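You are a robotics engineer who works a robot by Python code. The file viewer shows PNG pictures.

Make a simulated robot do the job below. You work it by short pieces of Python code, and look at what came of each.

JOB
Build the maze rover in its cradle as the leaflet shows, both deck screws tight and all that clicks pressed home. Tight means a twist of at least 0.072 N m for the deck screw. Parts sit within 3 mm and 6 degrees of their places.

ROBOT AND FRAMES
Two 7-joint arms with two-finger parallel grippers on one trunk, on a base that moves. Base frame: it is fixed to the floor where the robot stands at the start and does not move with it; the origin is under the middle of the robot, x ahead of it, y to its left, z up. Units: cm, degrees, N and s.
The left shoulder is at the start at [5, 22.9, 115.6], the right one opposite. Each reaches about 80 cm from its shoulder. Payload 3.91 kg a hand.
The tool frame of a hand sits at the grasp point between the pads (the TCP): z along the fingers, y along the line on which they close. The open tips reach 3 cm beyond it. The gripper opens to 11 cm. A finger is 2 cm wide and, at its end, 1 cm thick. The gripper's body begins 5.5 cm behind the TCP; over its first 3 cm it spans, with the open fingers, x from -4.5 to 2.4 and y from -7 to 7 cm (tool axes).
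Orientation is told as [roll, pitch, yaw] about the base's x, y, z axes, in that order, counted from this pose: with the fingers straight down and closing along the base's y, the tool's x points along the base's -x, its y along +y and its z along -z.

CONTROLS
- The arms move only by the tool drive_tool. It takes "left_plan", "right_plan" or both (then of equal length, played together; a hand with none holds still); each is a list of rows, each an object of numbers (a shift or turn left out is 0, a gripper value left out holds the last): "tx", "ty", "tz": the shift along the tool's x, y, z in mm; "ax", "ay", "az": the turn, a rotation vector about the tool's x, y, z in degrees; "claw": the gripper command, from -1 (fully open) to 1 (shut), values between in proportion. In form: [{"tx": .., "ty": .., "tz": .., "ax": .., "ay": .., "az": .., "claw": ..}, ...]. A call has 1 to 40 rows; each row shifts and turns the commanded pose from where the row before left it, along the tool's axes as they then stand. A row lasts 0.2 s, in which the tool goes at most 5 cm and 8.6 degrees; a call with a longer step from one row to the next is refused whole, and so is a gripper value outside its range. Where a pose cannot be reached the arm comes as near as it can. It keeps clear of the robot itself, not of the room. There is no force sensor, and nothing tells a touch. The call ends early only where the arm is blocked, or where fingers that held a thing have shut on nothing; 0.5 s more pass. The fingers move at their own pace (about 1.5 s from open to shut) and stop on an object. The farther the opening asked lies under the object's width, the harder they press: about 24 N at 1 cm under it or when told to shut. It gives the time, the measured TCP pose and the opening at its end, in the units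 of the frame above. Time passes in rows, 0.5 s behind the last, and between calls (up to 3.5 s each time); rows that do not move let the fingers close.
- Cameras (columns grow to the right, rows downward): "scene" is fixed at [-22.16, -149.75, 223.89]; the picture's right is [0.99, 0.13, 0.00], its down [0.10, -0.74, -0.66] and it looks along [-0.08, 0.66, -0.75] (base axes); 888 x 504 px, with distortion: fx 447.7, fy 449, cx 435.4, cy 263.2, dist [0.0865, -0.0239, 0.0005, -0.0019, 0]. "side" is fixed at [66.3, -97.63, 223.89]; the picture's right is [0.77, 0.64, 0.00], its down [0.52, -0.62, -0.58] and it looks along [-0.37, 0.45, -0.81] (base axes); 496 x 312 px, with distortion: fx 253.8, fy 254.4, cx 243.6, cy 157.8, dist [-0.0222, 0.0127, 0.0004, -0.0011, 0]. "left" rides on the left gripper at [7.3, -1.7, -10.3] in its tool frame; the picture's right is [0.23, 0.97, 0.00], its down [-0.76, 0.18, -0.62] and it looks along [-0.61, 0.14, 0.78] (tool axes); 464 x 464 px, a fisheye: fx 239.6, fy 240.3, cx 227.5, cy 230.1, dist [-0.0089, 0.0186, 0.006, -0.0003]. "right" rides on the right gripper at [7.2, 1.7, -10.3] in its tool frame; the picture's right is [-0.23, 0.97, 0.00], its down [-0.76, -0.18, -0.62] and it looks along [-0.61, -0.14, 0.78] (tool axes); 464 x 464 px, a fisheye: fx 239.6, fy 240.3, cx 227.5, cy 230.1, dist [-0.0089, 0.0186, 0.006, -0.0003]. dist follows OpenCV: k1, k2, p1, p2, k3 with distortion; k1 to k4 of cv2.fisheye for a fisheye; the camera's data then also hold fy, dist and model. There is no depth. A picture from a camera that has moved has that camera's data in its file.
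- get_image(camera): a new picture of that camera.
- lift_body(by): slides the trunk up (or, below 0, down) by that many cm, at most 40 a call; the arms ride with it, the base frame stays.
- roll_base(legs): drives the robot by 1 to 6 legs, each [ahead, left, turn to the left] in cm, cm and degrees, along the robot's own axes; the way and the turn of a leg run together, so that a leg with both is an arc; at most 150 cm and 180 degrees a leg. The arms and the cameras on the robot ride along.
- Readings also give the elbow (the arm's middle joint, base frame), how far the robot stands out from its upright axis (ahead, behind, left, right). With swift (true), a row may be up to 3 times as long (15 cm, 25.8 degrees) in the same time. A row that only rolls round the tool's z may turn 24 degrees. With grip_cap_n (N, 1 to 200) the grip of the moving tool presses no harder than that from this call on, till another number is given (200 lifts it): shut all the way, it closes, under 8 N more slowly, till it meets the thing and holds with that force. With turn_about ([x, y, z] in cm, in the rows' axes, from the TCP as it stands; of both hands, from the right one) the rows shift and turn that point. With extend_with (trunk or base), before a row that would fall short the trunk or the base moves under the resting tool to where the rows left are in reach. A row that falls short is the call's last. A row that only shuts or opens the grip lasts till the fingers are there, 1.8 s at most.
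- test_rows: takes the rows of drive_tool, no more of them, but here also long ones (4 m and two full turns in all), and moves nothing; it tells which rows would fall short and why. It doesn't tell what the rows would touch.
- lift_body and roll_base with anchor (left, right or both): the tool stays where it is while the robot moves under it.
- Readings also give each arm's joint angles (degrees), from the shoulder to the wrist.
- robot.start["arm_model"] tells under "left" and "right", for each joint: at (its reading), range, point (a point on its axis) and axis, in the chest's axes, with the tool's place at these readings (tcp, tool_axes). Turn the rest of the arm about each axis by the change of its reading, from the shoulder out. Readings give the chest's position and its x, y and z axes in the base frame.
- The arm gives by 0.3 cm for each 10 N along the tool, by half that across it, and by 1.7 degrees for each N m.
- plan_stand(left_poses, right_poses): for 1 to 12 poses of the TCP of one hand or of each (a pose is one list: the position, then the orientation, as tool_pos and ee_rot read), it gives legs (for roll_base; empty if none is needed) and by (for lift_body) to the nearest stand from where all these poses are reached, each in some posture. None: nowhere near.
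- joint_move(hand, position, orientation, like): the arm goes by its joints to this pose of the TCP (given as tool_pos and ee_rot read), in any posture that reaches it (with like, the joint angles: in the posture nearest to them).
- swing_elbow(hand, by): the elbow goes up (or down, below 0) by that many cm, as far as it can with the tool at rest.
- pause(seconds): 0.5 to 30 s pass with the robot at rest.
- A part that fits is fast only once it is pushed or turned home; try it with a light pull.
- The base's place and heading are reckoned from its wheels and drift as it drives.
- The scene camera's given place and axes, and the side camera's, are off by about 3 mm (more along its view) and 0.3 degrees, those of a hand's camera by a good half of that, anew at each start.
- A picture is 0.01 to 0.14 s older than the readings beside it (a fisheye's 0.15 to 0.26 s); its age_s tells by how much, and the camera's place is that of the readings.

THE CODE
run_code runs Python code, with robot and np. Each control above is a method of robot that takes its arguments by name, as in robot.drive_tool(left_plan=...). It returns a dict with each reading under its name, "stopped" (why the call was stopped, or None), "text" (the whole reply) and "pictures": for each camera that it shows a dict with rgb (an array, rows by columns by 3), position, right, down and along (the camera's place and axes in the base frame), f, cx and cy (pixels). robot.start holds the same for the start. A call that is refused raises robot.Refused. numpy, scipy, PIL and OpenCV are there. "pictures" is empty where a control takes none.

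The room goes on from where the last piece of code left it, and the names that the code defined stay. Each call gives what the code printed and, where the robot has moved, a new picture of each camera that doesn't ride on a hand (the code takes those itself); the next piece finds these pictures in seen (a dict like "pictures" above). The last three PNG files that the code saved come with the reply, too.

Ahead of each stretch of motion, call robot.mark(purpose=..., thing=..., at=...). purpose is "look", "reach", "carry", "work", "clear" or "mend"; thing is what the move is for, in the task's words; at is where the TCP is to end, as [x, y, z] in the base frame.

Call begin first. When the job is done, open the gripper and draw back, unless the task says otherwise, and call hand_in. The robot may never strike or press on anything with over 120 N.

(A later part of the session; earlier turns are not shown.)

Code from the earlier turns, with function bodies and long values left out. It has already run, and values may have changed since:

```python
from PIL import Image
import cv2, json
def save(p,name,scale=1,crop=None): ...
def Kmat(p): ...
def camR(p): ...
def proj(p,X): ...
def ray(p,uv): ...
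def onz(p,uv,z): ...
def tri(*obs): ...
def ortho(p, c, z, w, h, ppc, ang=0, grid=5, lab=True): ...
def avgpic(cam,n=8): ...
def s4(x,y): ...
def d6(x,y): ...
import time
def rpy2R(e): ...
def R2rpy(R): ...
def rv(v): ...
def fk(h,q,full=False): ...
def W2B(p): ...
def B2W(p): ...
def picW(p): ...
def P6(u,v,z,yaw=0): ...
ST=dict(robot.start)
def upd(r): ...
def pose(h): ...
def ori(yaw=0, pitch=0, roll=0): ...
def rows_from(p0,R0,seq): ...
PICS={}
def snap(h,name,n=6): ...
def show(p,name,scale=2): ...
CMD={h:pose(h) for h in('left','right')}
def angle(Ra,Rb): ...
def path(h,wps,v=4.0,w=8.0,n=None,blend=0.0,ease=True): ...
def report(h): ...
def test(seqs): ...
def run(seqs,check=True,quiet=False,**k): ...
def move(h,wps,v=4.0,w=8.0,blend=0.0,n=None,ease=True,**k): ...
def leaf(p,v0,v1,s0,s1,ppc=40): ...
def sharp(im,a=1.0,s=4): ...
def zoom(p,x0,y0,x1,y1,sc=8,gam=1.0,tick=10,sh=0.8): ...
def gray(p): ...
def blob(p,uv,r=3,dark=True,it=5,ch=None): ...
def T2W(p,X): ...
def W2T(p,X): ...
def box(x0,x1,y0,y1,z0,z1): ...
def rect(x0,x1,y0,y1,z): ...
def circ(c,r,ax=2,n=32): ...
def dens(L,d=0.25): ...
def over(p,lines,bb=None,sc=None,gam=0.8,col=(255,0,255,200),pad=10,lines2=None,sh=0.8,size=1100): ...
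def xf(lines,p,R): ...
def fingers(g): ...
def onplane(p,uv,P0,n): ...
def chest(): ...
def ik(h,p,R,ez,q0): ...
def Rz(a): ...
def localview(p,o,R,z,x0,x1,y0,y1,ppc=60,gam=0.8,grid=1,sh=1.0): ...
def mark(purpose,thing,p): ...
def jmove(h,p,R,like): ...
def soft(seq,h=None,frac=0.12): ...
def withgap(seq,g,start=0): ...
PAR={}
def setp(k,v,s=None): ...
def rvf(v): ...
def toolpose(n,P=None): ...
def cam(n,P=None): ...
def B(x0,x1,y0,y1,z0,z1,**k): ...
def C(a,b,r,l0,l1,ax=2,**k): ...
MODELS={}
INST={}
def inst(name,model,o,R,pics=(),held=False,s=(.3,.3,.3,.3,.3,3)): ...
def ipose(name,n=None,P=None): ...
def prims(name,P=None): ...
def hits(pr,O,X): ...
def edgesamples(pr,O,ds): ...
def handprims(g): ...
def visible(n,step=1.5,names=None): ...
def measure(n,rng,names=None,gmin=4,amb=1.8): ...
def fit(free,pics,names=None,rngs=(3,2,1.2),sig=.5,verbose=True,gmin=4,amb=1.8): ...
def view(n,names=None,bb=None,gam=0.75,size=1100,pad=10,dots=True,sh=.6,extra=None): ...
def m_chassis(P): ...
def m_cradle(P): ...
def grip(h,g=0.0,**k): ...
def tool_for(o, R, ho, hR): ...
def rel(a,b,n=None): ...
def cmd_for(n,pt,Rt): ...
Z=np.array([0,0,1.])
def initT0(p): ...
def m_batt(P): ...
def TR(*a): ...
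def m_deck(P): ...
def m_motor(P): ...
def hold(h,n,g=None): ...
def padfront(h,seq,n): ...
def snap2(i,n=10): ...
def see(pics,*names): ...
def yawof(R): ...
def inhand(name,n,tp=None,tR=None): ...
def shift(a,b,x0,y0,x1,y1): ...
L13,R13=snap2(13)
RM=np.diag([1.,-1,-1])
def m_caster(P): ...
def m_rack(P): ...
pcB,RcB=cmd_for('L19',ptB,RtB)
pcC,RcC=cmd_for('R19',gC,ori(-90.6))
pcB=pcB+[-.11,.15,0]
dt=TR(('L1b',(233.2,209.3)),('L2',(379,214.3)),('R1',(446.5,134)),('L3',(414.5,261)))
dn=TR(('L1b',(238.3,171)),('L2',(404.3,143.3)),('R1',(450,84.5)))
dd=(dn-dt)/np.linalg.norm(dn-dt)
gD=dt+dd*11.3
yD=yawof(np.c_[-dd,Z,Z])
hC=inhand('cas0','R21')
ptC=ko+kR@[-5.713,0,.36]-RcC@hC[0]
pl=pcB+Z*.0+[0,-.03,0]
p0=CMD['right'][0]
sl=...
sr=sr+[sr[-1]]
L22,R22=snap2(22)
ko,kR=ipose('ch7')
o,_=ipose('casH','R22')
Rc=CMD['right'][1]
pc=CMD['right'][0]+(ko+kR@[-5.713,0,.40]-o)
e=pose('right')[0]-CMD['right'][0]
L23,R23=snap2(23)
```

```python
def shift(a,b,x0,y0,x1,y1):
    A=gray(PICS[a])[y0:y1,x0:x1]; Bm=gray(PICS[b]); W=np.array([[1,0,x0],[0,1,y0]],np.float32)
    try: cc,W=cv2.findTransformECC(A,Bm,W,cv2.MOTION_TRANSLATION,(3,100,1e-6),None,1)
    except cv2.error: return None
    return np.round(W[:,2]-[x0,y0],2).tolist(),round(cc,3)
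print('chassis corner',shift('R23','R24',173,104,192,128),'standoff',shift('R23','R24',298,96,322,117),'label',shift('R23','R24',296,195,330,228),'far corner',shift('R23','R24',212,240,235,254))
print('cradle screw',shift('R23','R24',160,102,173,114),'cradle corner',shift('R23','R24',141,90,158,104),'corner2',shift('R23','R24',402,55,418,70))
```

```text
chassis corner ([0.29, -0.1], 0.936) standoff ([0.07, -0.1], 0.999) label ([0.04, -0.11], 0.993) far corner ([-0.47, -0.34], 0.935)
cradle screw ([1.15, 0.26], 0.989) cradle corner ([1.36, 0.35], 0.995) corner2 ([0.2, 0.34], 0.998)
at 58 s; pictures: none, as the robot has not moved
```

```python
p0=pc+Z*.12
mark('clear','the caster',p0+Z*5)
run({'right':[(p0,Rc),(p0,Rc,3.5)]},quiet=True)
o,R=ipose('deck0'); gK=o+R@[2.6,0,3.1]; RK=ori(yawof(R)-180); print(gK)
mark('reach','the deck',gK)
s=withgap(soft(path('right',[(p0+Z*3,None),(p0+[0,-3,4.8],ori(-98)),(gK+[0,2.5,5.5],ori(-175)),(gK+Z*2.2,RK)],v=3.5,blend=.5)),6.2,3)
run({'right':s})
L25,R25=snap2(25); see('R25','deck0')
fit(['d_R25'],['R25'],rngs=(4,3,2,1.2))
view('R25').save('a.png')
```

```text
[ 63.14 -35.62  85.27]
t=62.2 right at [ 63.23 -35.65  87.62] rpy [ -0.1   0.  179.1] err [ 0.09 -0.03  0.15] rot [ 0.1  -0.   -0.29] gap 6.17 q [60.2, 81.9, -76.4, 122.9, -102.1, 78.9, 41.8] elbow [ 39.74 -53.01 112.79] chest z 115.52
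{'R25': (507, 0.22)}
d_R25 [-0.065  0.168 -0.066  0.133  0.006 -0.018] +- [0.011 0.01  0.011 0.104 0.082 0.058]
at 62 s; pictures: scene, side, a.png
```

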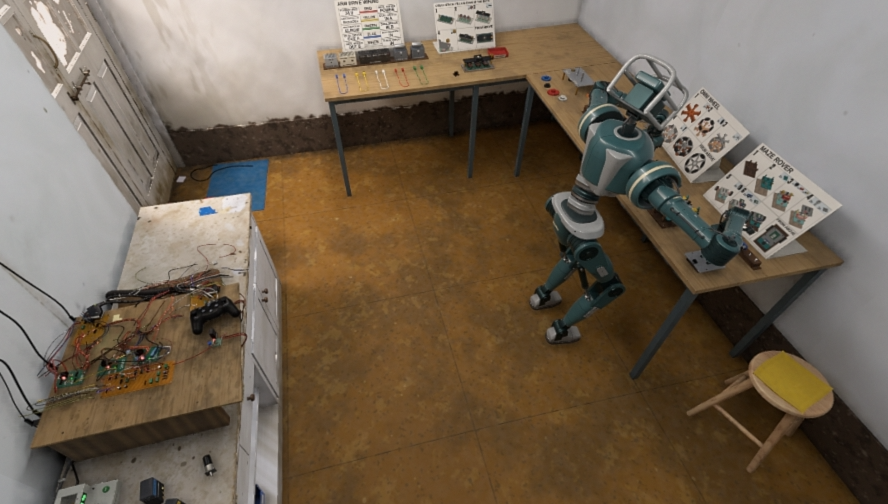

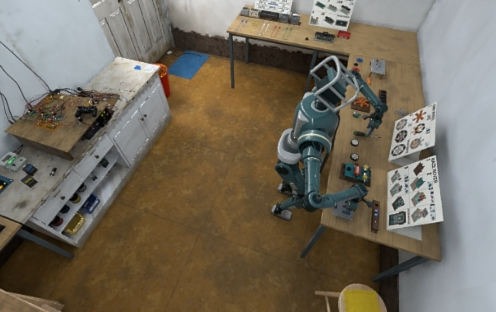

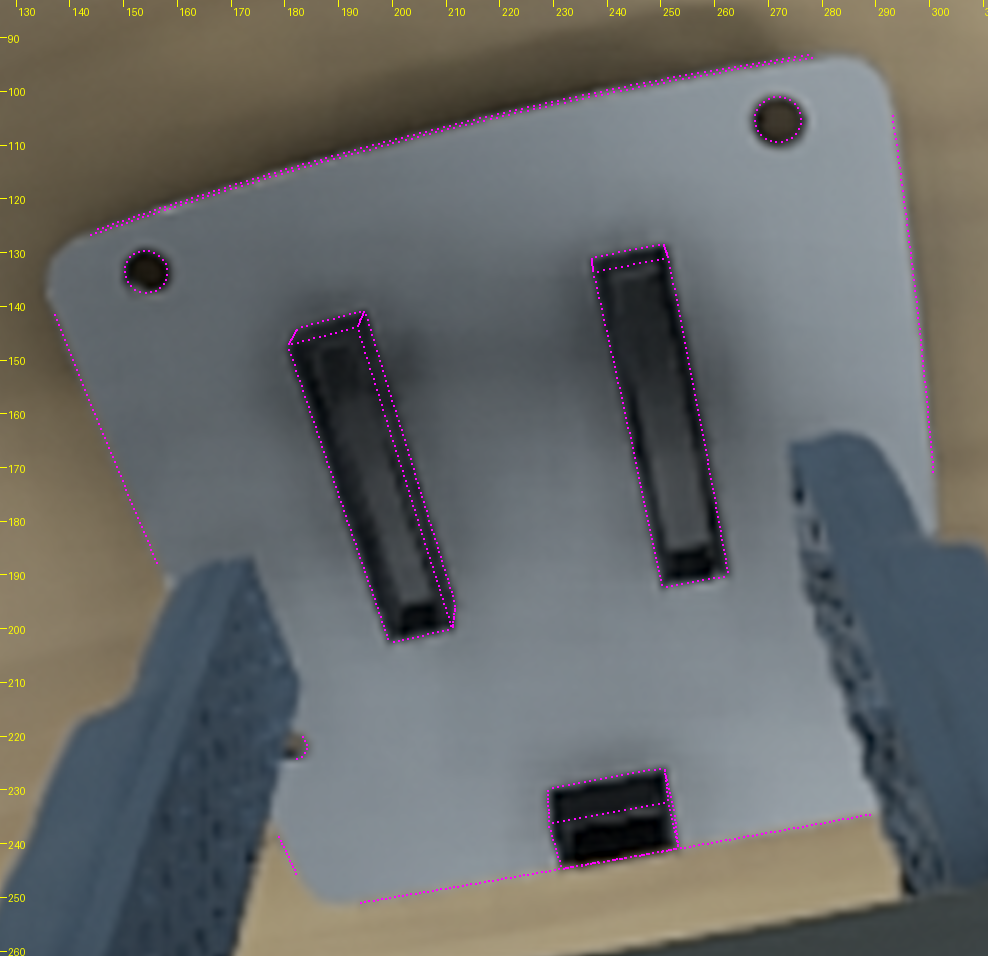

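```python
INST['ch4']['pics']=['R12','R13','R14']; INST['ch6']['pics']=['L19','L20']; INST['bat1']['pics']=['R22','R23','L19','L20']
PAR['p_ch4'][:]=[68.04,-6.62,83.44,0,0,0]
for k in('ch1','ch2','ch4','ch6','ch7'):
    o,R=ipose(k); INST[k]['R']=Rz(yawof(R)); setp('p_'+k,np.r_[o[:2],83.43,0,0,0],(.1,.1,.1,.02,.02,.5))
pics=['R1','L1b','L2','L3','R4','L5','L6','R7','R8','R13','R14','L19','R19','R20','R22','R23','R25']
t0=time.time()
fit(['motor','batt','deck','so_r','p_mA0','p_bat0','p_deck0','cradle','chassis','p_cradle','p_ch0','p_chH','p_ch1','p_ch2','p_ch4','p_ch6','p_ch7','p_bat1','p_mA1','p_mB1','rack','p_rack','caster','p_cas0','m_left','m_right']+['d_'+n for n in pics],pics,names=['mA0','bat0','deck0','cradle','ch0','chH','ch1','ch2','ch4','ch6','ch7','bat1','mA1','mB1','rack','cas0'],rngs=(1.6,1.2))
print(time.time()-t0)
zoom(R13,50,205,120,280,12,.7).save('a.png'); zoom(R23,405,90,455,130,18,.7).save('b.png'); zoom(R25,255,90,295,120,20,.7).save('c.png')
```

```text
{'R1': (1822, 0.14), 'L1b': (665, 0.16), 'L2': (1582, 0.18), 'L3': (1167, 0.21), 'R4': (1716, 0.13), 'L5': (1805, 0.18), 'L6': (1745, 0.18), 'R7': (1575, 0.16), 'R8': (1614, 0.21), 'R13': (1214, 0.22), 'R14': (703, 0.21), 'L19': (841, 0.2), 'R19': (454, 0.15), 'R20': (363, 0.16), 'R22': (1622, 0.19), 'R23': (1806, 0.21), 'R25': (511, 0.15)}
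motor [1.862 1.179 1.156 4.091 4.563 1.152] +- [0.005 0.003 0.003 0.006 0.007 0.005]
batt [3.452 1.665 2.085 2.497 0.713] +- [0.005 0.003 0.02  0.005 0.002]
deck [-4.002  7.574  5.393  0.302 -0.614  4.599  6.886  3.993  0.295  3.381  2.212  1.896  0.465  0.671 -2.8    0.465  0.909  0.849] +- [0.08  0.079 0.011 0.008 0.08  0.015 0.08  0.012 0.005 0.079 0.006 0.004 0.003 0.006 0.079 0.006 0.008 0.017]
so_r [0.238 0.202] +- [0.003 0.003]
p_mA0 [81.904 -8.993 81.073 -0.227 -0.374  3.382] +- [0.022 0.022 0.033 0.118 0.154 0.106]
p_bat0 [ 66.027 -22.509  79.927   0.032  -0.031   0.003] +- [0.024 0.024 0.038 0.048 0.048 0.096]
p_deck0 [ 60.545 -35.59   82.153   0.036   0.127   0.271] +- [0.085 0.035 0.043 0.089 0.092 0.084]
cradle [ 9.765  6.579  0.688  2.998  0.59   3.322  7.841  0.559  4.278 -1.396  0.796  5.638] +- [0.009 0.006 0.008 0.004 0.003 0.01  0.008 0.004 0.009 0.005 0.004 0.006]
chassis [ 7.588  5.382  0.382  4.605  1.343  0.192  1.85   5.151 -0.586  1.843  3.643  1.407 -0.584  4.593  2.86   6.879  3.994  3.669 -5.706  1.026] +- [0.007 0.006 0.007 0.005 0.002 0.002 0.008 0.005 0.003 0.003 0.004 0.008 0.005 0.006 0.009 0.007 0.004 0.011 0.007 0.003]
p_cradle [67.998 -6.679 80.024 -0.     0.003  0.126] +- [0.021 0.02  0.033 0.018 0.017 0.062]
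p_ch0 [78.783 16.657 79.944 -0.014  0.008 -0.118] +- [0.036 0.031 0.037 0.019 0.02  0.069]
p_chH [ 0.164  4.555  3.624  0.189  0.1   -0.175] +- [0.037 0.035 0.043 0.082 0.094 0.09 ]
p_ch1 [67.984 -6.647 83.43  -0.004 -0.006 -0.025] +- [0.021 0.021 0.033 0.02  0.019 0.071]
p_ch2 [68.05  -6.645 83.407  0.012  0.001 -0.084] +- [0.021 0.021 0.032 0.02  0.019 0.07 ]
p_ch4 [68.028 -6.649 83.389 -0.001  0.008 -0.166] +- [0.022 0.021 0.032 0.019 0.019 0.076]
p_ch6 [67.954 -6.642 83.431 -0.001  0.     0.155] +- [0.022 0.023 0.034 0.02  0.02  0.092]
p_ch7 [67.934 -6.658 83.386 -0.002 -0.011 -0.128] +- [0.021 0.021 0.032 0.019 0.019 0.071]
p_bat1 [67.37  -6.616 83.815 -0.11   0.375  0.299] +- [0.021 0.022 0.037 0.137 0.143 0.098]
p_mA1 [72.595 -1.688 84.997  0.042 -0.433 -0.093] +- [0.024 0.022 0.034 0.211 0.215 0.169]
p_mB1 [ 72.466 -11.688  84.986   0.083  -0.063   0.011] +- [0.028 0.031 0.04  0.247 0.362 0.214]
rack [1.794 9.493 2.27 ] +- [0.006 0.029 0.03 ]
p_rack [ 81.339 -32.811  82.188  -0.002  -0.     -0.028] +- [0.033 0.042 0.046 0.02  0.02  0.082]
caster [1.477 1.016] +- [0.006 0.023]
p_cas0 [ 81.412 -26.619  82.253   0.031  -0.021   0.   ] +- [0.031 0.03  0.044 0.099 0.099 0.01 ]
m_left [-0.021 -0.004 -0.094 -0.346 -0.034 -0.159] +- [0.037 0.037 0.045 0.068 0.071 0.085]
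m_right [-0.188  0.091  0.039  0.033  0.043 -0.195] +- [0.028 0.029 0.04  0.054 0.056 0.076]
d_R1 [-0.079 -0.033  0.035  0.051  0.066 -0.013] +- [0.04  0.033 0.028 0.064 0.084 0.052]
d_L1b [ 0.013 -0.025 -0.006 -0.015 -0.022 -0.044] +- [0.055 0.048 0.048 0.081 0.091 0.074]
d_L2 [-0.036 -0.07  -0.058  0.067  0.075  0.018] +- [0.037 0.034 0.03  0.072 0.084 0.067]
d_L3 [-0.006 -0.027  0.024  0.032 -0.03   0.137] +- [0.036 0.034 0.031 0.073 0.084 0.07 ]
d_R4 [ 0.032  0.065  0.031 -0.007 -0.045  0.024] +- [0.035 0.034 0.026 0.065 0.069 0.053]
d_L5 [-0.08  -0.069  0.124 -0.096  0.003 -0.033] +- [0.035 0.036 0.033 0.105 0.092 0.067]
d_L6 [ 0.005 -0.039  0.028  0.03   0.019 -0.034] +- [0.034 0.035 0.031 0.079 0.073 0.067]
d_R7 [ 0.033  0.011 -0.125  0.197  0.109  0.007] +- [0.032 0.031 0.023 0.072 0.079 0.056]
d_R8 [-0.055  0.057 -0.147 -0.076  0.095 -0.011] +- [0.025 0.025 0.023 0.073 0.064 0.054]
d_R13 [ 0.043 -0.033  0.066  0.225 -0.001  0.025] +- [0.025 0.026 0.025 0.069 0.069 0.061]
d_R14 [ 0.052 -0.086  0.104 -0.129  0.01   0.082] +- [0.026 0.025 0.025 0.083 0.072 0.066]
d_L19 [-0.044  0.131 -0.089  0.099  0.038  0.023] +- [0.034 0.035 0.031 0.088 0.079 0.079]
d_R19 [ 0.024  0.017 -0.014  0.085 -0.024 -0.086] +- [0.033 0.032 0.034 0.128 0.137 0.07 ]
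d_R20 [ 0.031 -0.012  0.046 -0.037  0.064 -0.055] +- [0.032 0.03  0.037 0.149 0.121 0.084]
d_R22 [-0.063  0.049  0.074 -0.051  0.024  0.043] +- [0.026 0.026 0.024 0.071 0.068 0.056]
d_R23 [ 0.107 -0.022  0.004 -0.097  0.012  0.013] +- [0.026 0.026 0.024 0.068 0.065 0.055]
d_R25 [-0.023  0.162 -0.082  0.096  0.011  0.03 ] +- [0.044 0.044 0.032 0.121 0.124 0.085]
145.108225107193
at 62 s; pictures: a.png, b.png, c.png
```

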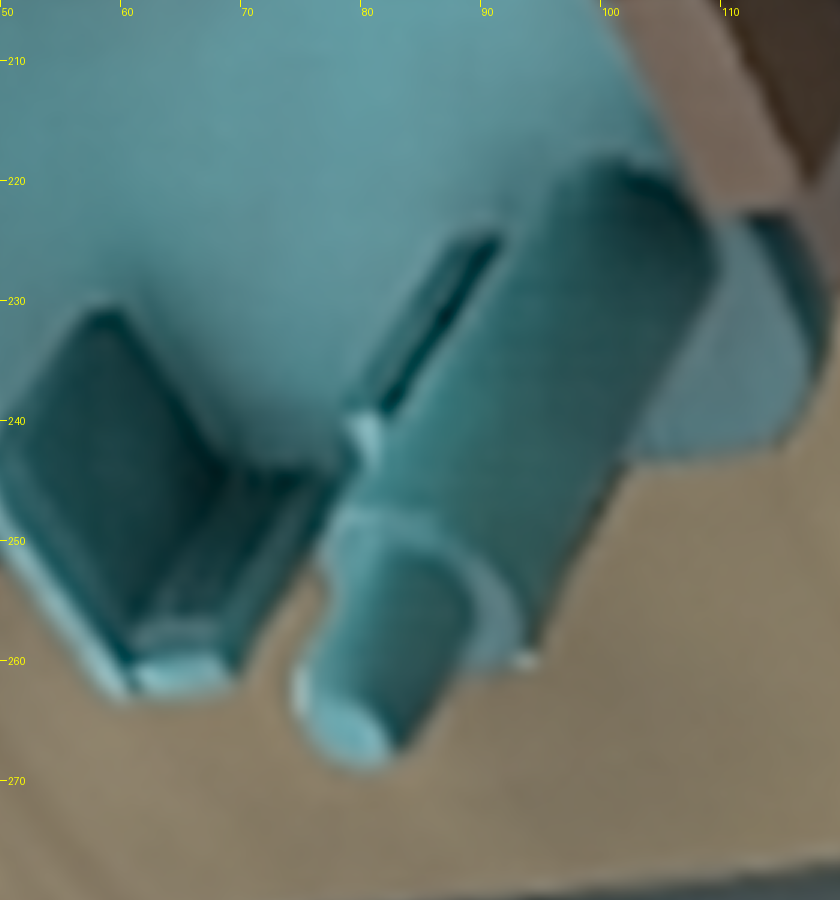

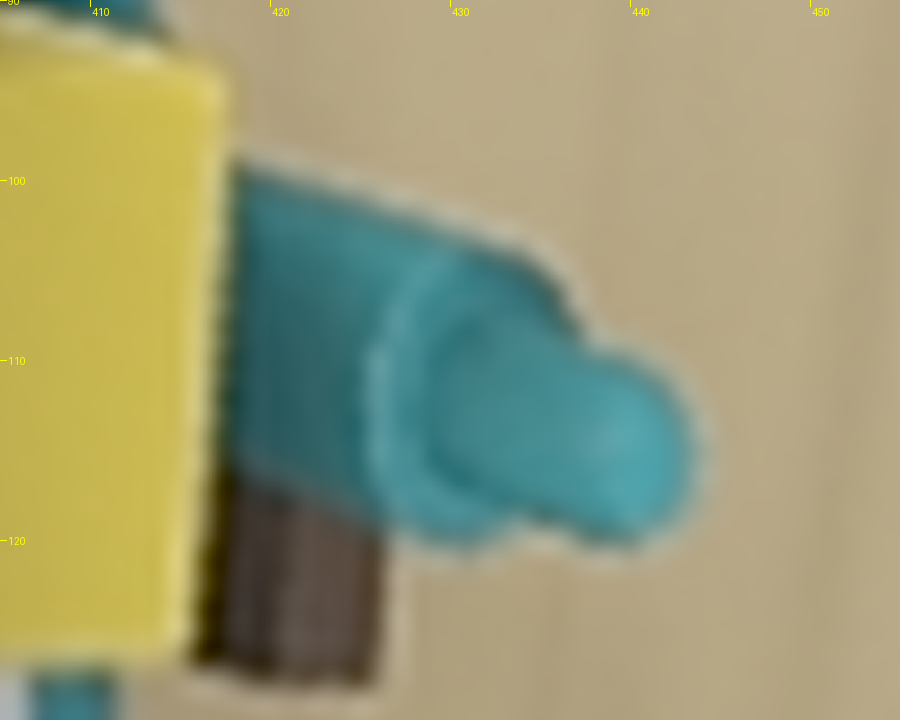

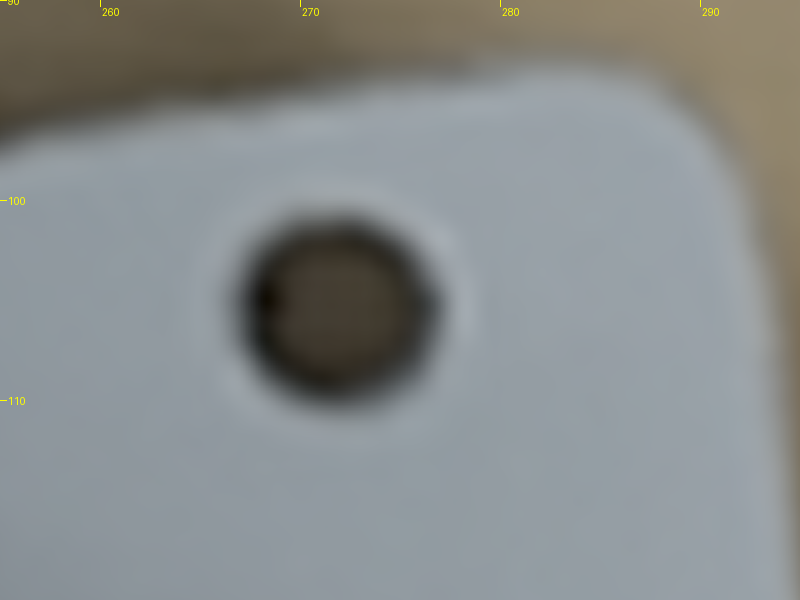

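```python
o,R=ipose('deck0'); gK=o+R@[2.6,0,3.1]
pc,_=cmd_for('R25',gK,RK); print(pc-CMD['right'][0])
run({'right':soft(path('right',[(pc,RK)],v=1.3))+[(pc,RK,0)]})
L26,R26=snap2(26)
hK=inhand('deck0',None,gK,RK)
ko,kR=ipose('ch7'); ko[:2]=[67.95,-6.64]; yk=yawof(kR)
pt,Rt=tool_for(ko+Z*3.16,Rz(yk),hK[0],RM); Rt=ori(yk-180+.15); print(pt,yk)
if ST['right_finger_gap']>4.4:
    mark('carry','the deck',pt)
    s=soft(path('right',[(pc+Z*3,None),(pc+[.5,4,7.3],None),(pt+[0,-3,3.3],Rt),(pt+Z*2.3,None),(pt+Z*1.2,None)],v=3,blend=.5)); run({'right':s+[s[-1]]})
L27,R27=snap2(27); see('R27','cradle','mA1','mB1')
inst('deckH','deck',hK[0],RM,['R27'],held=True,s=(.15,.05,.1,.5,1,.4))
inst('ch9','chassis',ko,kR,['R27'],s=(.05,.05,.02,.02,.02,.2))
fit(['d_R27','p_deckH'],['R27'],names=['cradle','deckH'],rngs=(3,3,2,1.2)); print(rel('deckH','ch9','R27'))
view('R27').save('a.png')
```

```text
[-0.19  0.07 -2.35]
t=63.9 right at [ 63.07 -35.49  85.29] rpy [  0.    0.2 179.4] err [0.12 0.07 0.17] rot [-0.   -0.2   0.01] gap 4.67 q [57.5, 80.7, -78.0, 121.8, -105.2, 75.8, 42.4] elbow [ 40.08 -53.56 112.14] chest z 115.55
[70.56 -6.66 89.64] -0.42239935355241587
t=67.3 right at [70.56 -6.67 90.78] rpy [  0.    0.2 179.4] err [ 0.   -0.   -0.06] rot [-0.   -0.2  -0.33] gap 4.67 q [73.0, 26.4, -80.9, 105.7, -104.4, 95.3, 77.3] elbow [ 61.85 -35.37 107.53] chest z 115.63
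{'R27': (582, 0.15)}
d_R27 [ 0.099 -0.062  0.131 -0.121 -0.111  0.068] +- [0.018 0.024 0.028 0.119 0.132 0.087]
p_deckH [-2.665 -0.026  3.109  0.13  -0.324 -0.047] +- [0.006 0.004 0.011 0.103 0.134 0.059]
(array([ 0.09, -0.09,  4.41]), array([ 0.01,  0.05, -0.05]))
at 67 s; pictures: scene, side, a.png
```

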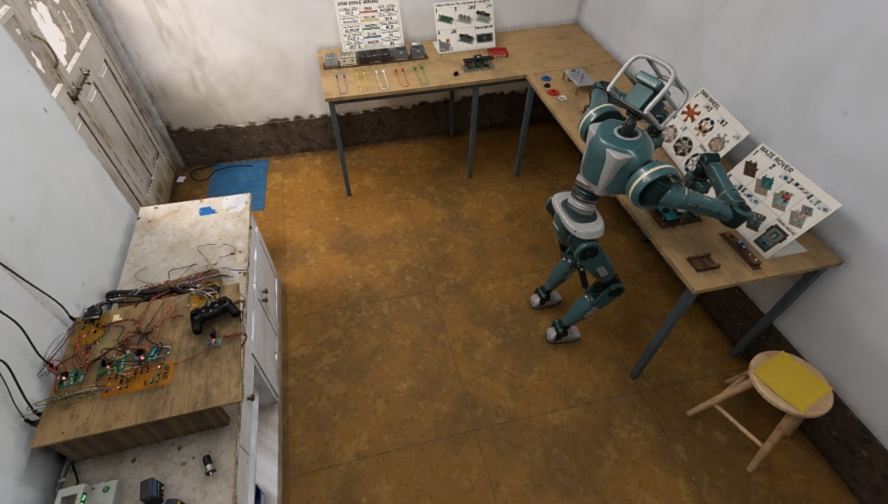

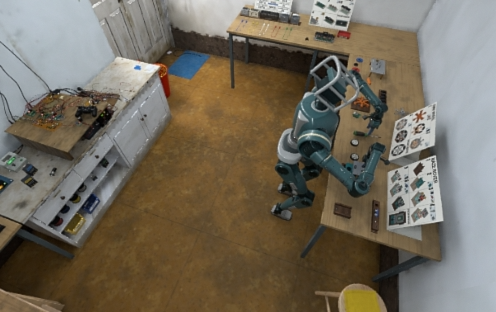

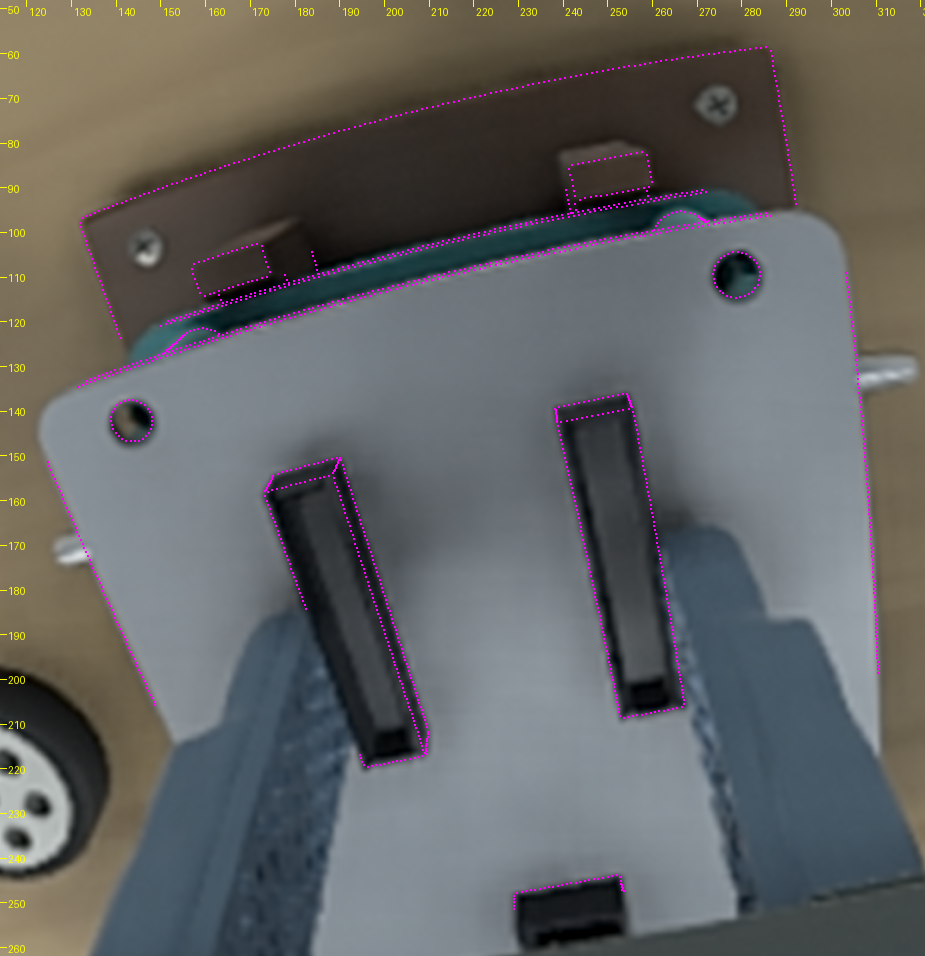

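```python
def m_cscrews(P):
    a,b,r,z=P['cscr']; return [C(sx*a,sy*b,r,z,z) for sx in(-1,1) for sy in(-1,1)]
setp('cscr',[8.7,5.4,.34,.78],.15)
_mc=m_cradle
MODELS['cradle']=lambda P:_mc(P)+m_cscrews(P)
co,cR=ipose('cradle'); print(cR.T@(TR(('R27',(274.3,71.2)),('L6',(182.8,83.5)),('R13',(148,211.5)))-co))
PAR['cscr'][:]=[8.68,5.42,.34,.75]
fit(['cscr'],['R4','L2','L3','L5','L6','R7','R8','R13','R14','L19','R22','R23'],names=['cradle'],rngs=(3,2,1.2))
fit(['d_R27','p_deckH','p_ch9'],['R27'],names=['cradle','deckH','ch9'],rngs=(2,1.2)); print(rel('deckH','ch9','R27'))
def side_by_side(*ims):
    W=sum(i.width for i in ims)+6*len(ims); o=Image.new('RGB',(W,max(i.height for i in ims))); x=0
    for i in ims: o.paste(i,(x,0)); x+=i.width+6
    return o
def pinview(n,k):
    ims=[]
    for s in(1,-1):
        ex=xf(circ([6.88,s*3.994,3.67],.2),*ipose(k)); u=proj(cam(n),ex[0]).mean(0).round()
        ims.append(view(n,bb=np.r_[u-14,u+14],size=650,dots=False,gam=.55,extra=ex))
    return side_by_side(*ims)
pinview('R27','ch9').save('a.png')
```

```text
[ 76.72 -12.1   81.06] [[-0.1, 0.8], [0.4, 1.1], [1.8, 0.9]]
[ 8.77 -5.33  1.03]
{'R4': (936, 0.14), 'L2': (504, 0.18), 'L3': (195, 0.29), 'L5': (457, 0.17), 'L6': (560, 0.14), 'R7': (306, 0.14), 'R8': (554, 0.21), 'R13': (267, 0.14), 'R14': (205, 0.19), 'L19': (224, 0.16), 'R22': (418, 0.2), 'R23': (489, 0.25)}
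cscr [8.701 5.386 0.245 0.733] +- [0.007 0.007 0.005 0.013]
{'R27': (626, 0.16)}
d_R27 [ 0.095 -0.063  0.12  -0.123 -0.136  0.062] +- [0.017 0.024 0.027 0.119 0.124 0.076]
p_deckH [-2.665 -0.026  3.108  0.125 -0.336 -0.044] +- [0.006 0.004 0.011 0.103 0.133 0.059]
p_ch9 [68.001 -6.625 83.389  0.    -0.    -0.021] +- [0.012 0.024 0.02  0.02  0.02  0.127]
(array([ 0.04, -0.1 ,  4.39]), array([ 0.01,  0.03, -0.03]))
at 67 s; pictures: a.png
```

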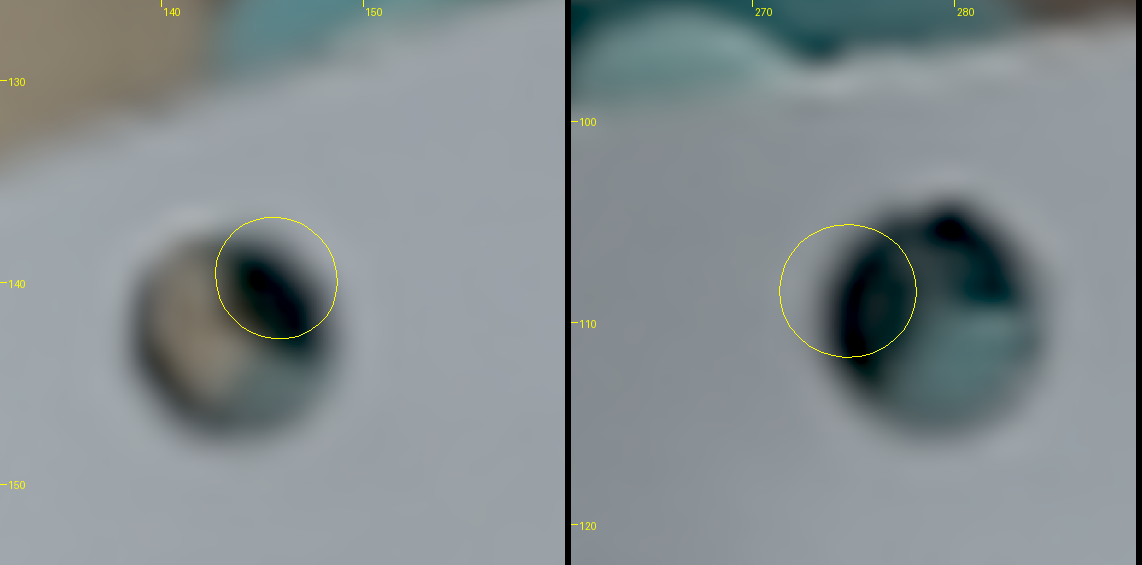

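```python
Rc=CMD['right'][1]; pc=CMD['right'][0]+[-.05,.08,-1.23]
mark('work','the deck',pc)
run({'right':[(pc+Z*d,Rc) for d in (1.1,.9,.65,.45,.42)]})
L28,R28=snap2(28); see('R28','cradle','mA1','mB1','ch9','deckH')
fit(['d_R28'],['R28'],names=['cradle'],rngs=(3,3,2,1.2)); print(rel('deckH','ch9','R28'),shift('R27','R28',170,145,215,215),shift('R27','R28',232,130,262,160))
pinview('R28','ch9').save('a.png')
```

```text
t=68.7 right at [70.47 -6.65 90.02] rpy [  0.    0.2 179.4] err [-0.04 -0.07 -0.01] rot [-0.   -0.2  -0.33] gap 4.67 q [72.3, 26.4, -81.5, 105.4, -105.3, 94.6, 77.2] elbow [ 61.72 -35.26 106.96] chest z 115.63
{'R28': (186, 0.26)}
d_R28 [-0.048  0.108  0.141  0.033 -0.052  0.119] +- [0.016 0.024 0.026 0.123 0.124 0.08 ]
(array([-0.04, -0.04,  3.52]), array([ 0.17,  0.12, -0.  ])) ([0.02, 0.02], 0.999) ([0.02, 0.11], 0.999)
at 69 s; pictures: scene, side, a.png
```

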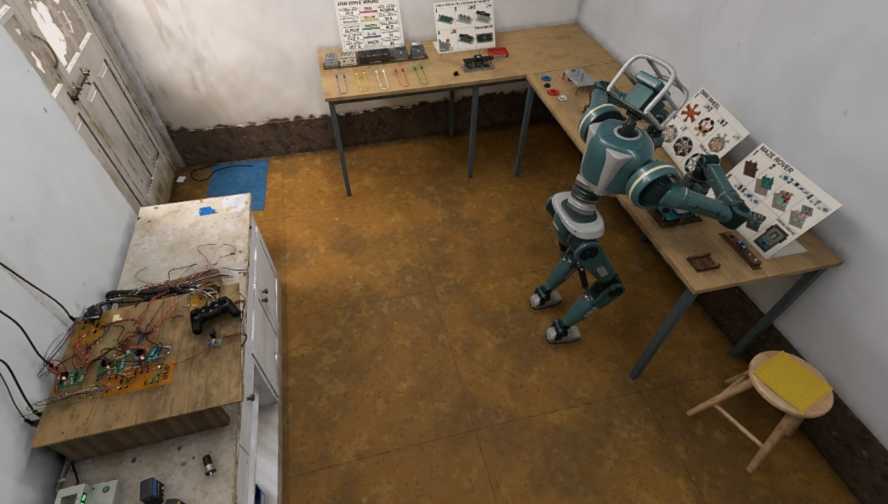

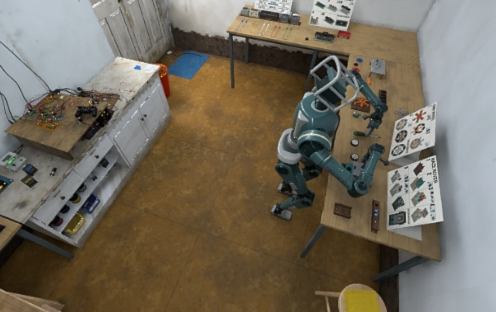

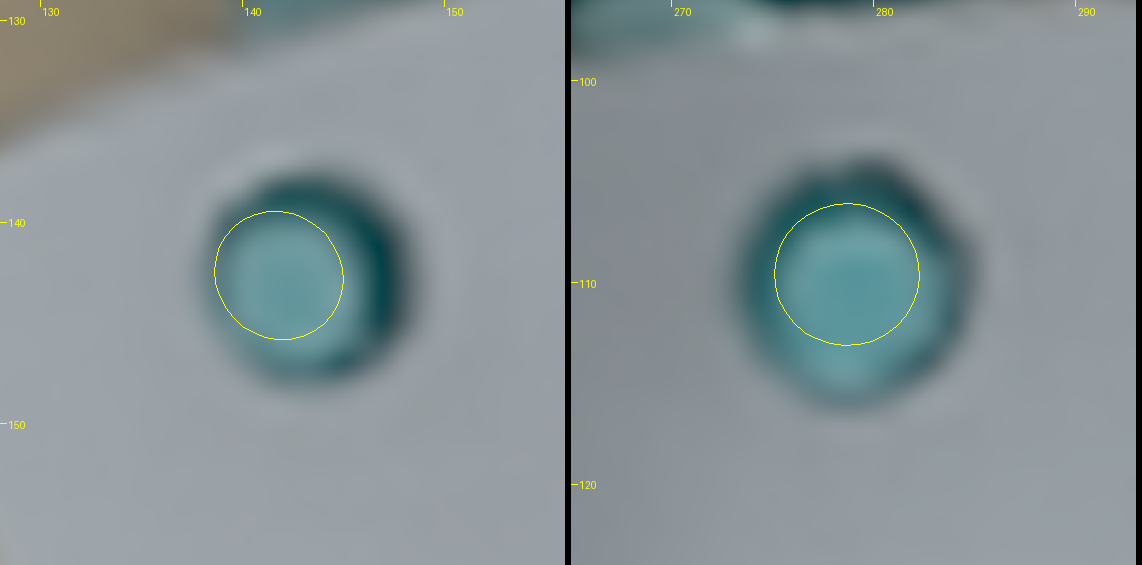

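```python
pc=pc+Z*.05
run({'right':[(pc+Z*d,Rc) for d in (.1,-.2,-.45,-.45)]})
L29,R29=snap2(29); see('R29','cradle','mA1','mB1','ch9','deckH')
fit(['d_R29'],['R29'],names=['cradle'],rngs=(3,3,2,1.2)); r_=rel('deckH','ch9','R29'); print(r_,shift('R27','R29',170,145,215,215))
view('R29').save('a.png')
if r_[0][2]<3.27:
    o,R=ipose('deckH','R29'); inst('deck1','deck',o,Rz(yawof(R)),[],s=(.1,.1,.1,.1,.1,.5))
    mark('clear','the deck',pc+Z*4)
    run({'right':[(pc,Rc),(pc,Rc,5.6)]},quiet=True)
    gS=np.array([81.28,-37.38,85.9]); RS=ori(-90.6)
    mark('reach','the first deck screw',gS)
    s=withgap(soft(path('right',[(pc+Z*2.2,None),(pc+[1,-4,3.3],ori(-170)),(gS+[-.5,2,5],RS),(gS+Z*1.5,None)],v=3.5,blend=.5)),2.2,3)
    run({'right':s+[s[-1]]})
    L30,R30=snap2(30); see('R30','rack')
    fit(['d_R30'],['R30'],rngs=(3,3,2,1.2))
    view('R30',bb=(160,100,290,260)).save('b.png')
```

```text
t=69.6 right at [70.47 -6.63 89.75] rpy [  0.1   0.2 179.4] err [-0.03 -0.05  0.54] rot [-0.1  -0.2  -0.33] gap 4.67 q [71.9, 26.2, -81.7, 105.0, -105.7, 94.3, 76.9] elbow [ 61.89 -35.12 107.11] chest z 115.66
{'R29': (178, 0.26)}
d_R29 [-0.126 -0.046 -0.04  -0.05   0.215  0.125] +- [0.023 0.021 0.025 0.119 0.139 0.088]
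(array([-0.28, -0.03,  3.22]), array([0.03, 0.39, 0.01])) ([0.06, 0.04], 0.998)
t=73.9 right at [ 81.56 -37.34  87.29] rpy [  0.   0. -91.] err [ 0.28  0.04 -0.11] rot [ 0.   0.  -0.4] gap 2.18 q [72.7, 53.8, -80.2, 77.4, -99.0, 83.7, -66.4] elbow [ 53.2  -46.96 110.19] chest z 115.67
{'R30': (358, 0.19)}
d_R30 [-0.03   0.011  0.099  0.046 -0.349  0.028] +- [0.013 0.034 0.023 0.125 0.11  0.039]
at 74 s; pictures: scene, side, a.png, b.png
```

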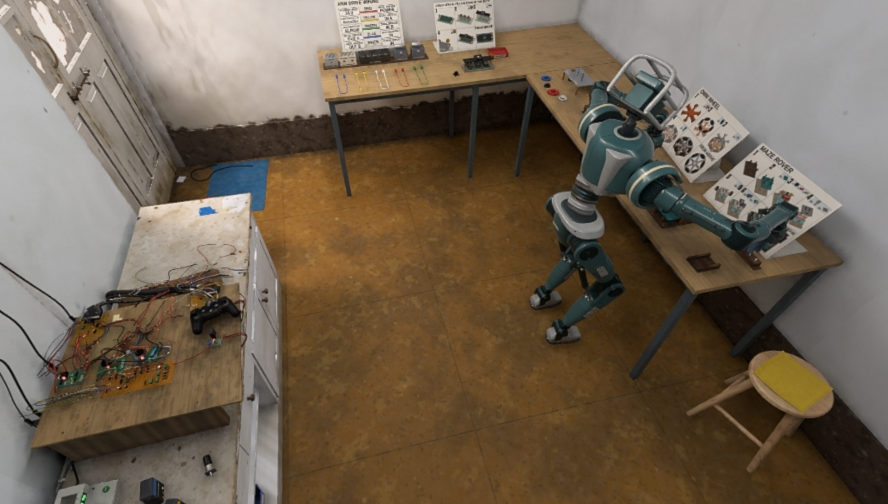

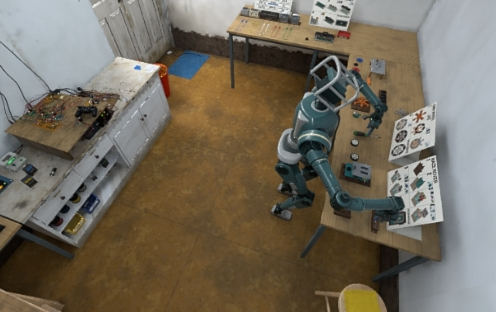

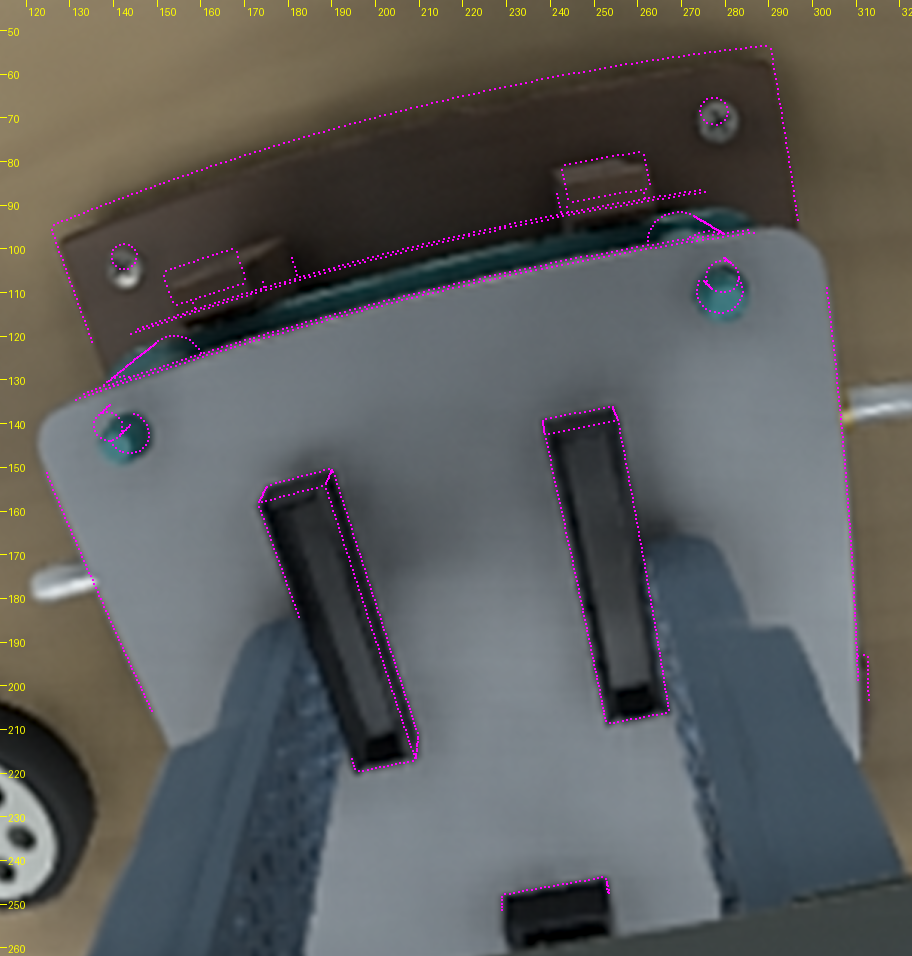

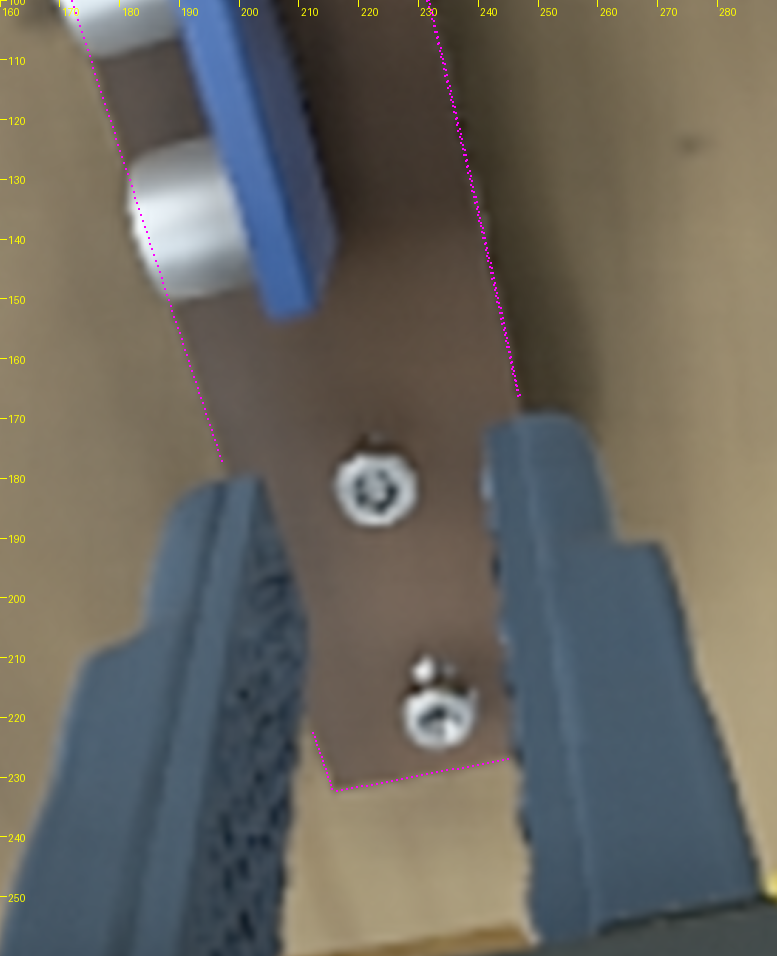

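```python
def coarse(key,n,names=None,span=.35,step=.05,zs=(-.15,0,.15),axes=None):
    V=visible(n,1.5,names); img=PICS[n]['f32'].astype(np.float32)
    gx=cv2.Sobel(img,cv2.CV_32F,1,0,ksize=3)/8; gy=cv2.Sobel(img,cv2.CV_32F,0,1,ksize=3)/8
    CH={k:prims(k) for k in set(V['k'])}; Xl=np.array([CH[k][i]['c']+CH[k][i]['h']*N for k,i,N in zip(V['k'],V['i'],V['N'])])
    def uvs(P):
        X=np.zeros_like(Xl)
        for k in CH: o,R=ipose(k,n,P); s=V['k']==k; X[s]=o+Xl[s]@R.T
        return proj(cam(n,P),X)
    u0=uvs(PAR); J=[]; A=np.eye(3) if axes is None else np.array(axes,float)
    for a in A: P=dict(PAR); P[key]=PAR[key]+np.r_[a*.1,0,0,0]; J.append((uvs(P)-u0)/.1)
    g=np.arange(-span,span+1e-6,step); D=np.array([(a,b,c) for a in g for b in g for c in zs])
    U=(u0[None]+np.einsum('dk,knj->dnj',D,np.array(J))).astype(np.float32)
    G=cv2.remap(gx,U[...,0],U[...,1],cv2.INTER_LINEAR)*V['nr'][None,:,0,None]+cv2.remap(gy,U[...,0],U[...,1],cv2.INTER_LINEAR)*V['nr'][None,:,1,None]
    sc=np.sqrt(np.linalg.norm(G,axis=2)).mean(1); d=D[sc.argmax()]@A; PAR[key][:3]+=d; return d
PAR['d_R29'][:]=0; print(coarse('d_R29','R29',['cradle','ch9']))
fit(['d_R29'],['R29'],names=['cradle'],rngs=(1.5,1.2)); print(rel('deckH','ch9','R29'))
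o,R=ipose('deckH','R29'); inst('deck1','deck',o,Rz(yawof(R)),[],s=(.1,.1,.1,.1,.1,.5))
view('R29').save('a.png')
sc1=TR(('R1',(86.5,194.3)),('R4',(174.3,259.3)),('R3',(6,67.3)),('R30',(222.8,181.8)))
sc2=TR(('R1',(74.5,198.8)),('R30',(233.2,220)))
print(W2T(cam('R30'),sc1),W2T(cam('R30'),sc2))
side_by_side(zoom(R30,208,165,238,195,20,1.0,5,sh=.5),zoom(R30,218,202,248,232,20,1.0,5,sh=.5)).save('b.png')
```

```text
[ 0.1  -0.05 -0.15]
{'R29': (185, 0.21)}
d_R29 [ 0.124 -0.045 -0.049 -0.074 -0.036  0.066] +- [0.014 0.02  0.023 0.115 0.124 0.072]
(array([-0.02, -0.02,  3.19]), array([ 0.01,  0.14, -0.05]))
[ 81.3  -37.41  83.18] [[0.1, 0.4], [-0.4, 0.3], [0.1, -1.1], [-0.3, -0.3]]
[ 81.26 -40.73  83.08] [[-0.1, 0.0], [0.0, -0.3]]
[-0.07 -0.26  4.23] [-3.4  -0.24  4.33]
at 74 s; pictures: a.png, b.png
```

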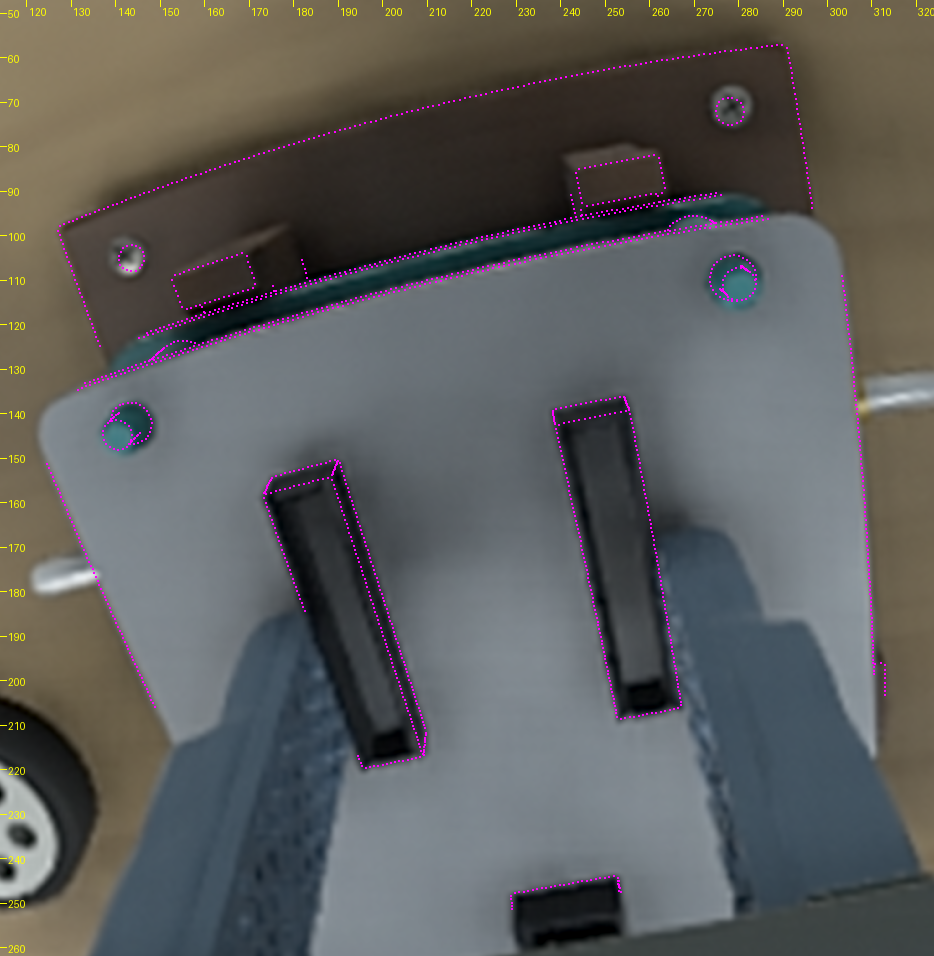

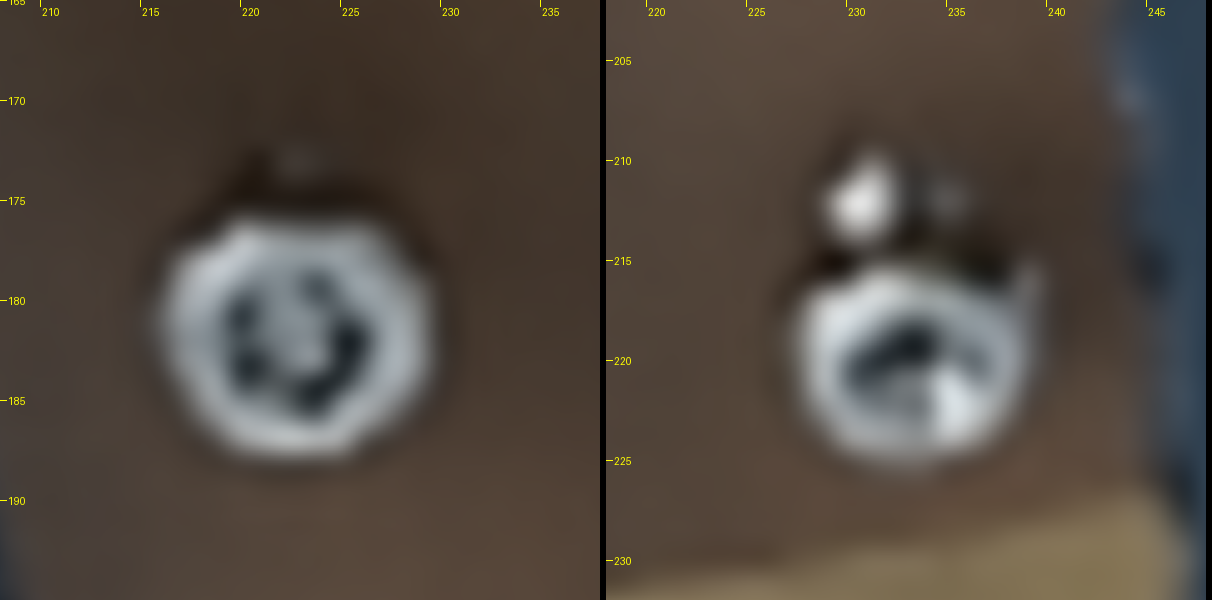

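```python
tp,tR=toolpose('R30'); pc=CMD['right'][0]+tR@[-.07,-.23,4.25-2.42]
run({'right':[(pc+Z*d,RS) for d in (1.2,.45,.05,0)]})
L31,R31=snap2(31); see('R31','rack')
coarse('d_R31','R31'); fit(['d_R31'],['R31'],rngs=(2,1.2))
print(W2T(cam('R31'),sc1))
p=cam('R31'); view('R31',bb=(180,150,270,250),size=900,extra=circ(sc1,.45)+xf(fingers(2.18),p['tp'],p['tR'])).save('a.png')
```

```text
t=74.8 right at [ 81.19 -37.51  85.51] rpy [  0.   0. -91.] err [ 0.13 -0.06 -0.06] rot [ 0.   0.  -0.4] gap 2.18 q [70.8, 54.0, -80.7, 77.4, -99.6, 81.5, -66.5] elbow [ 52.93 -47.02 109.36] chest z 115.67
{'R31': (246, 0.11)}
d_R31 [-0.005  0.005  0.158  0.067  0.031 -0.043] +- [0.011 0.033 0.021 0.126 0.157 0.041]
[0.11 0.09 2.49]
at 75 s; pictures: scene, side, a.png
```

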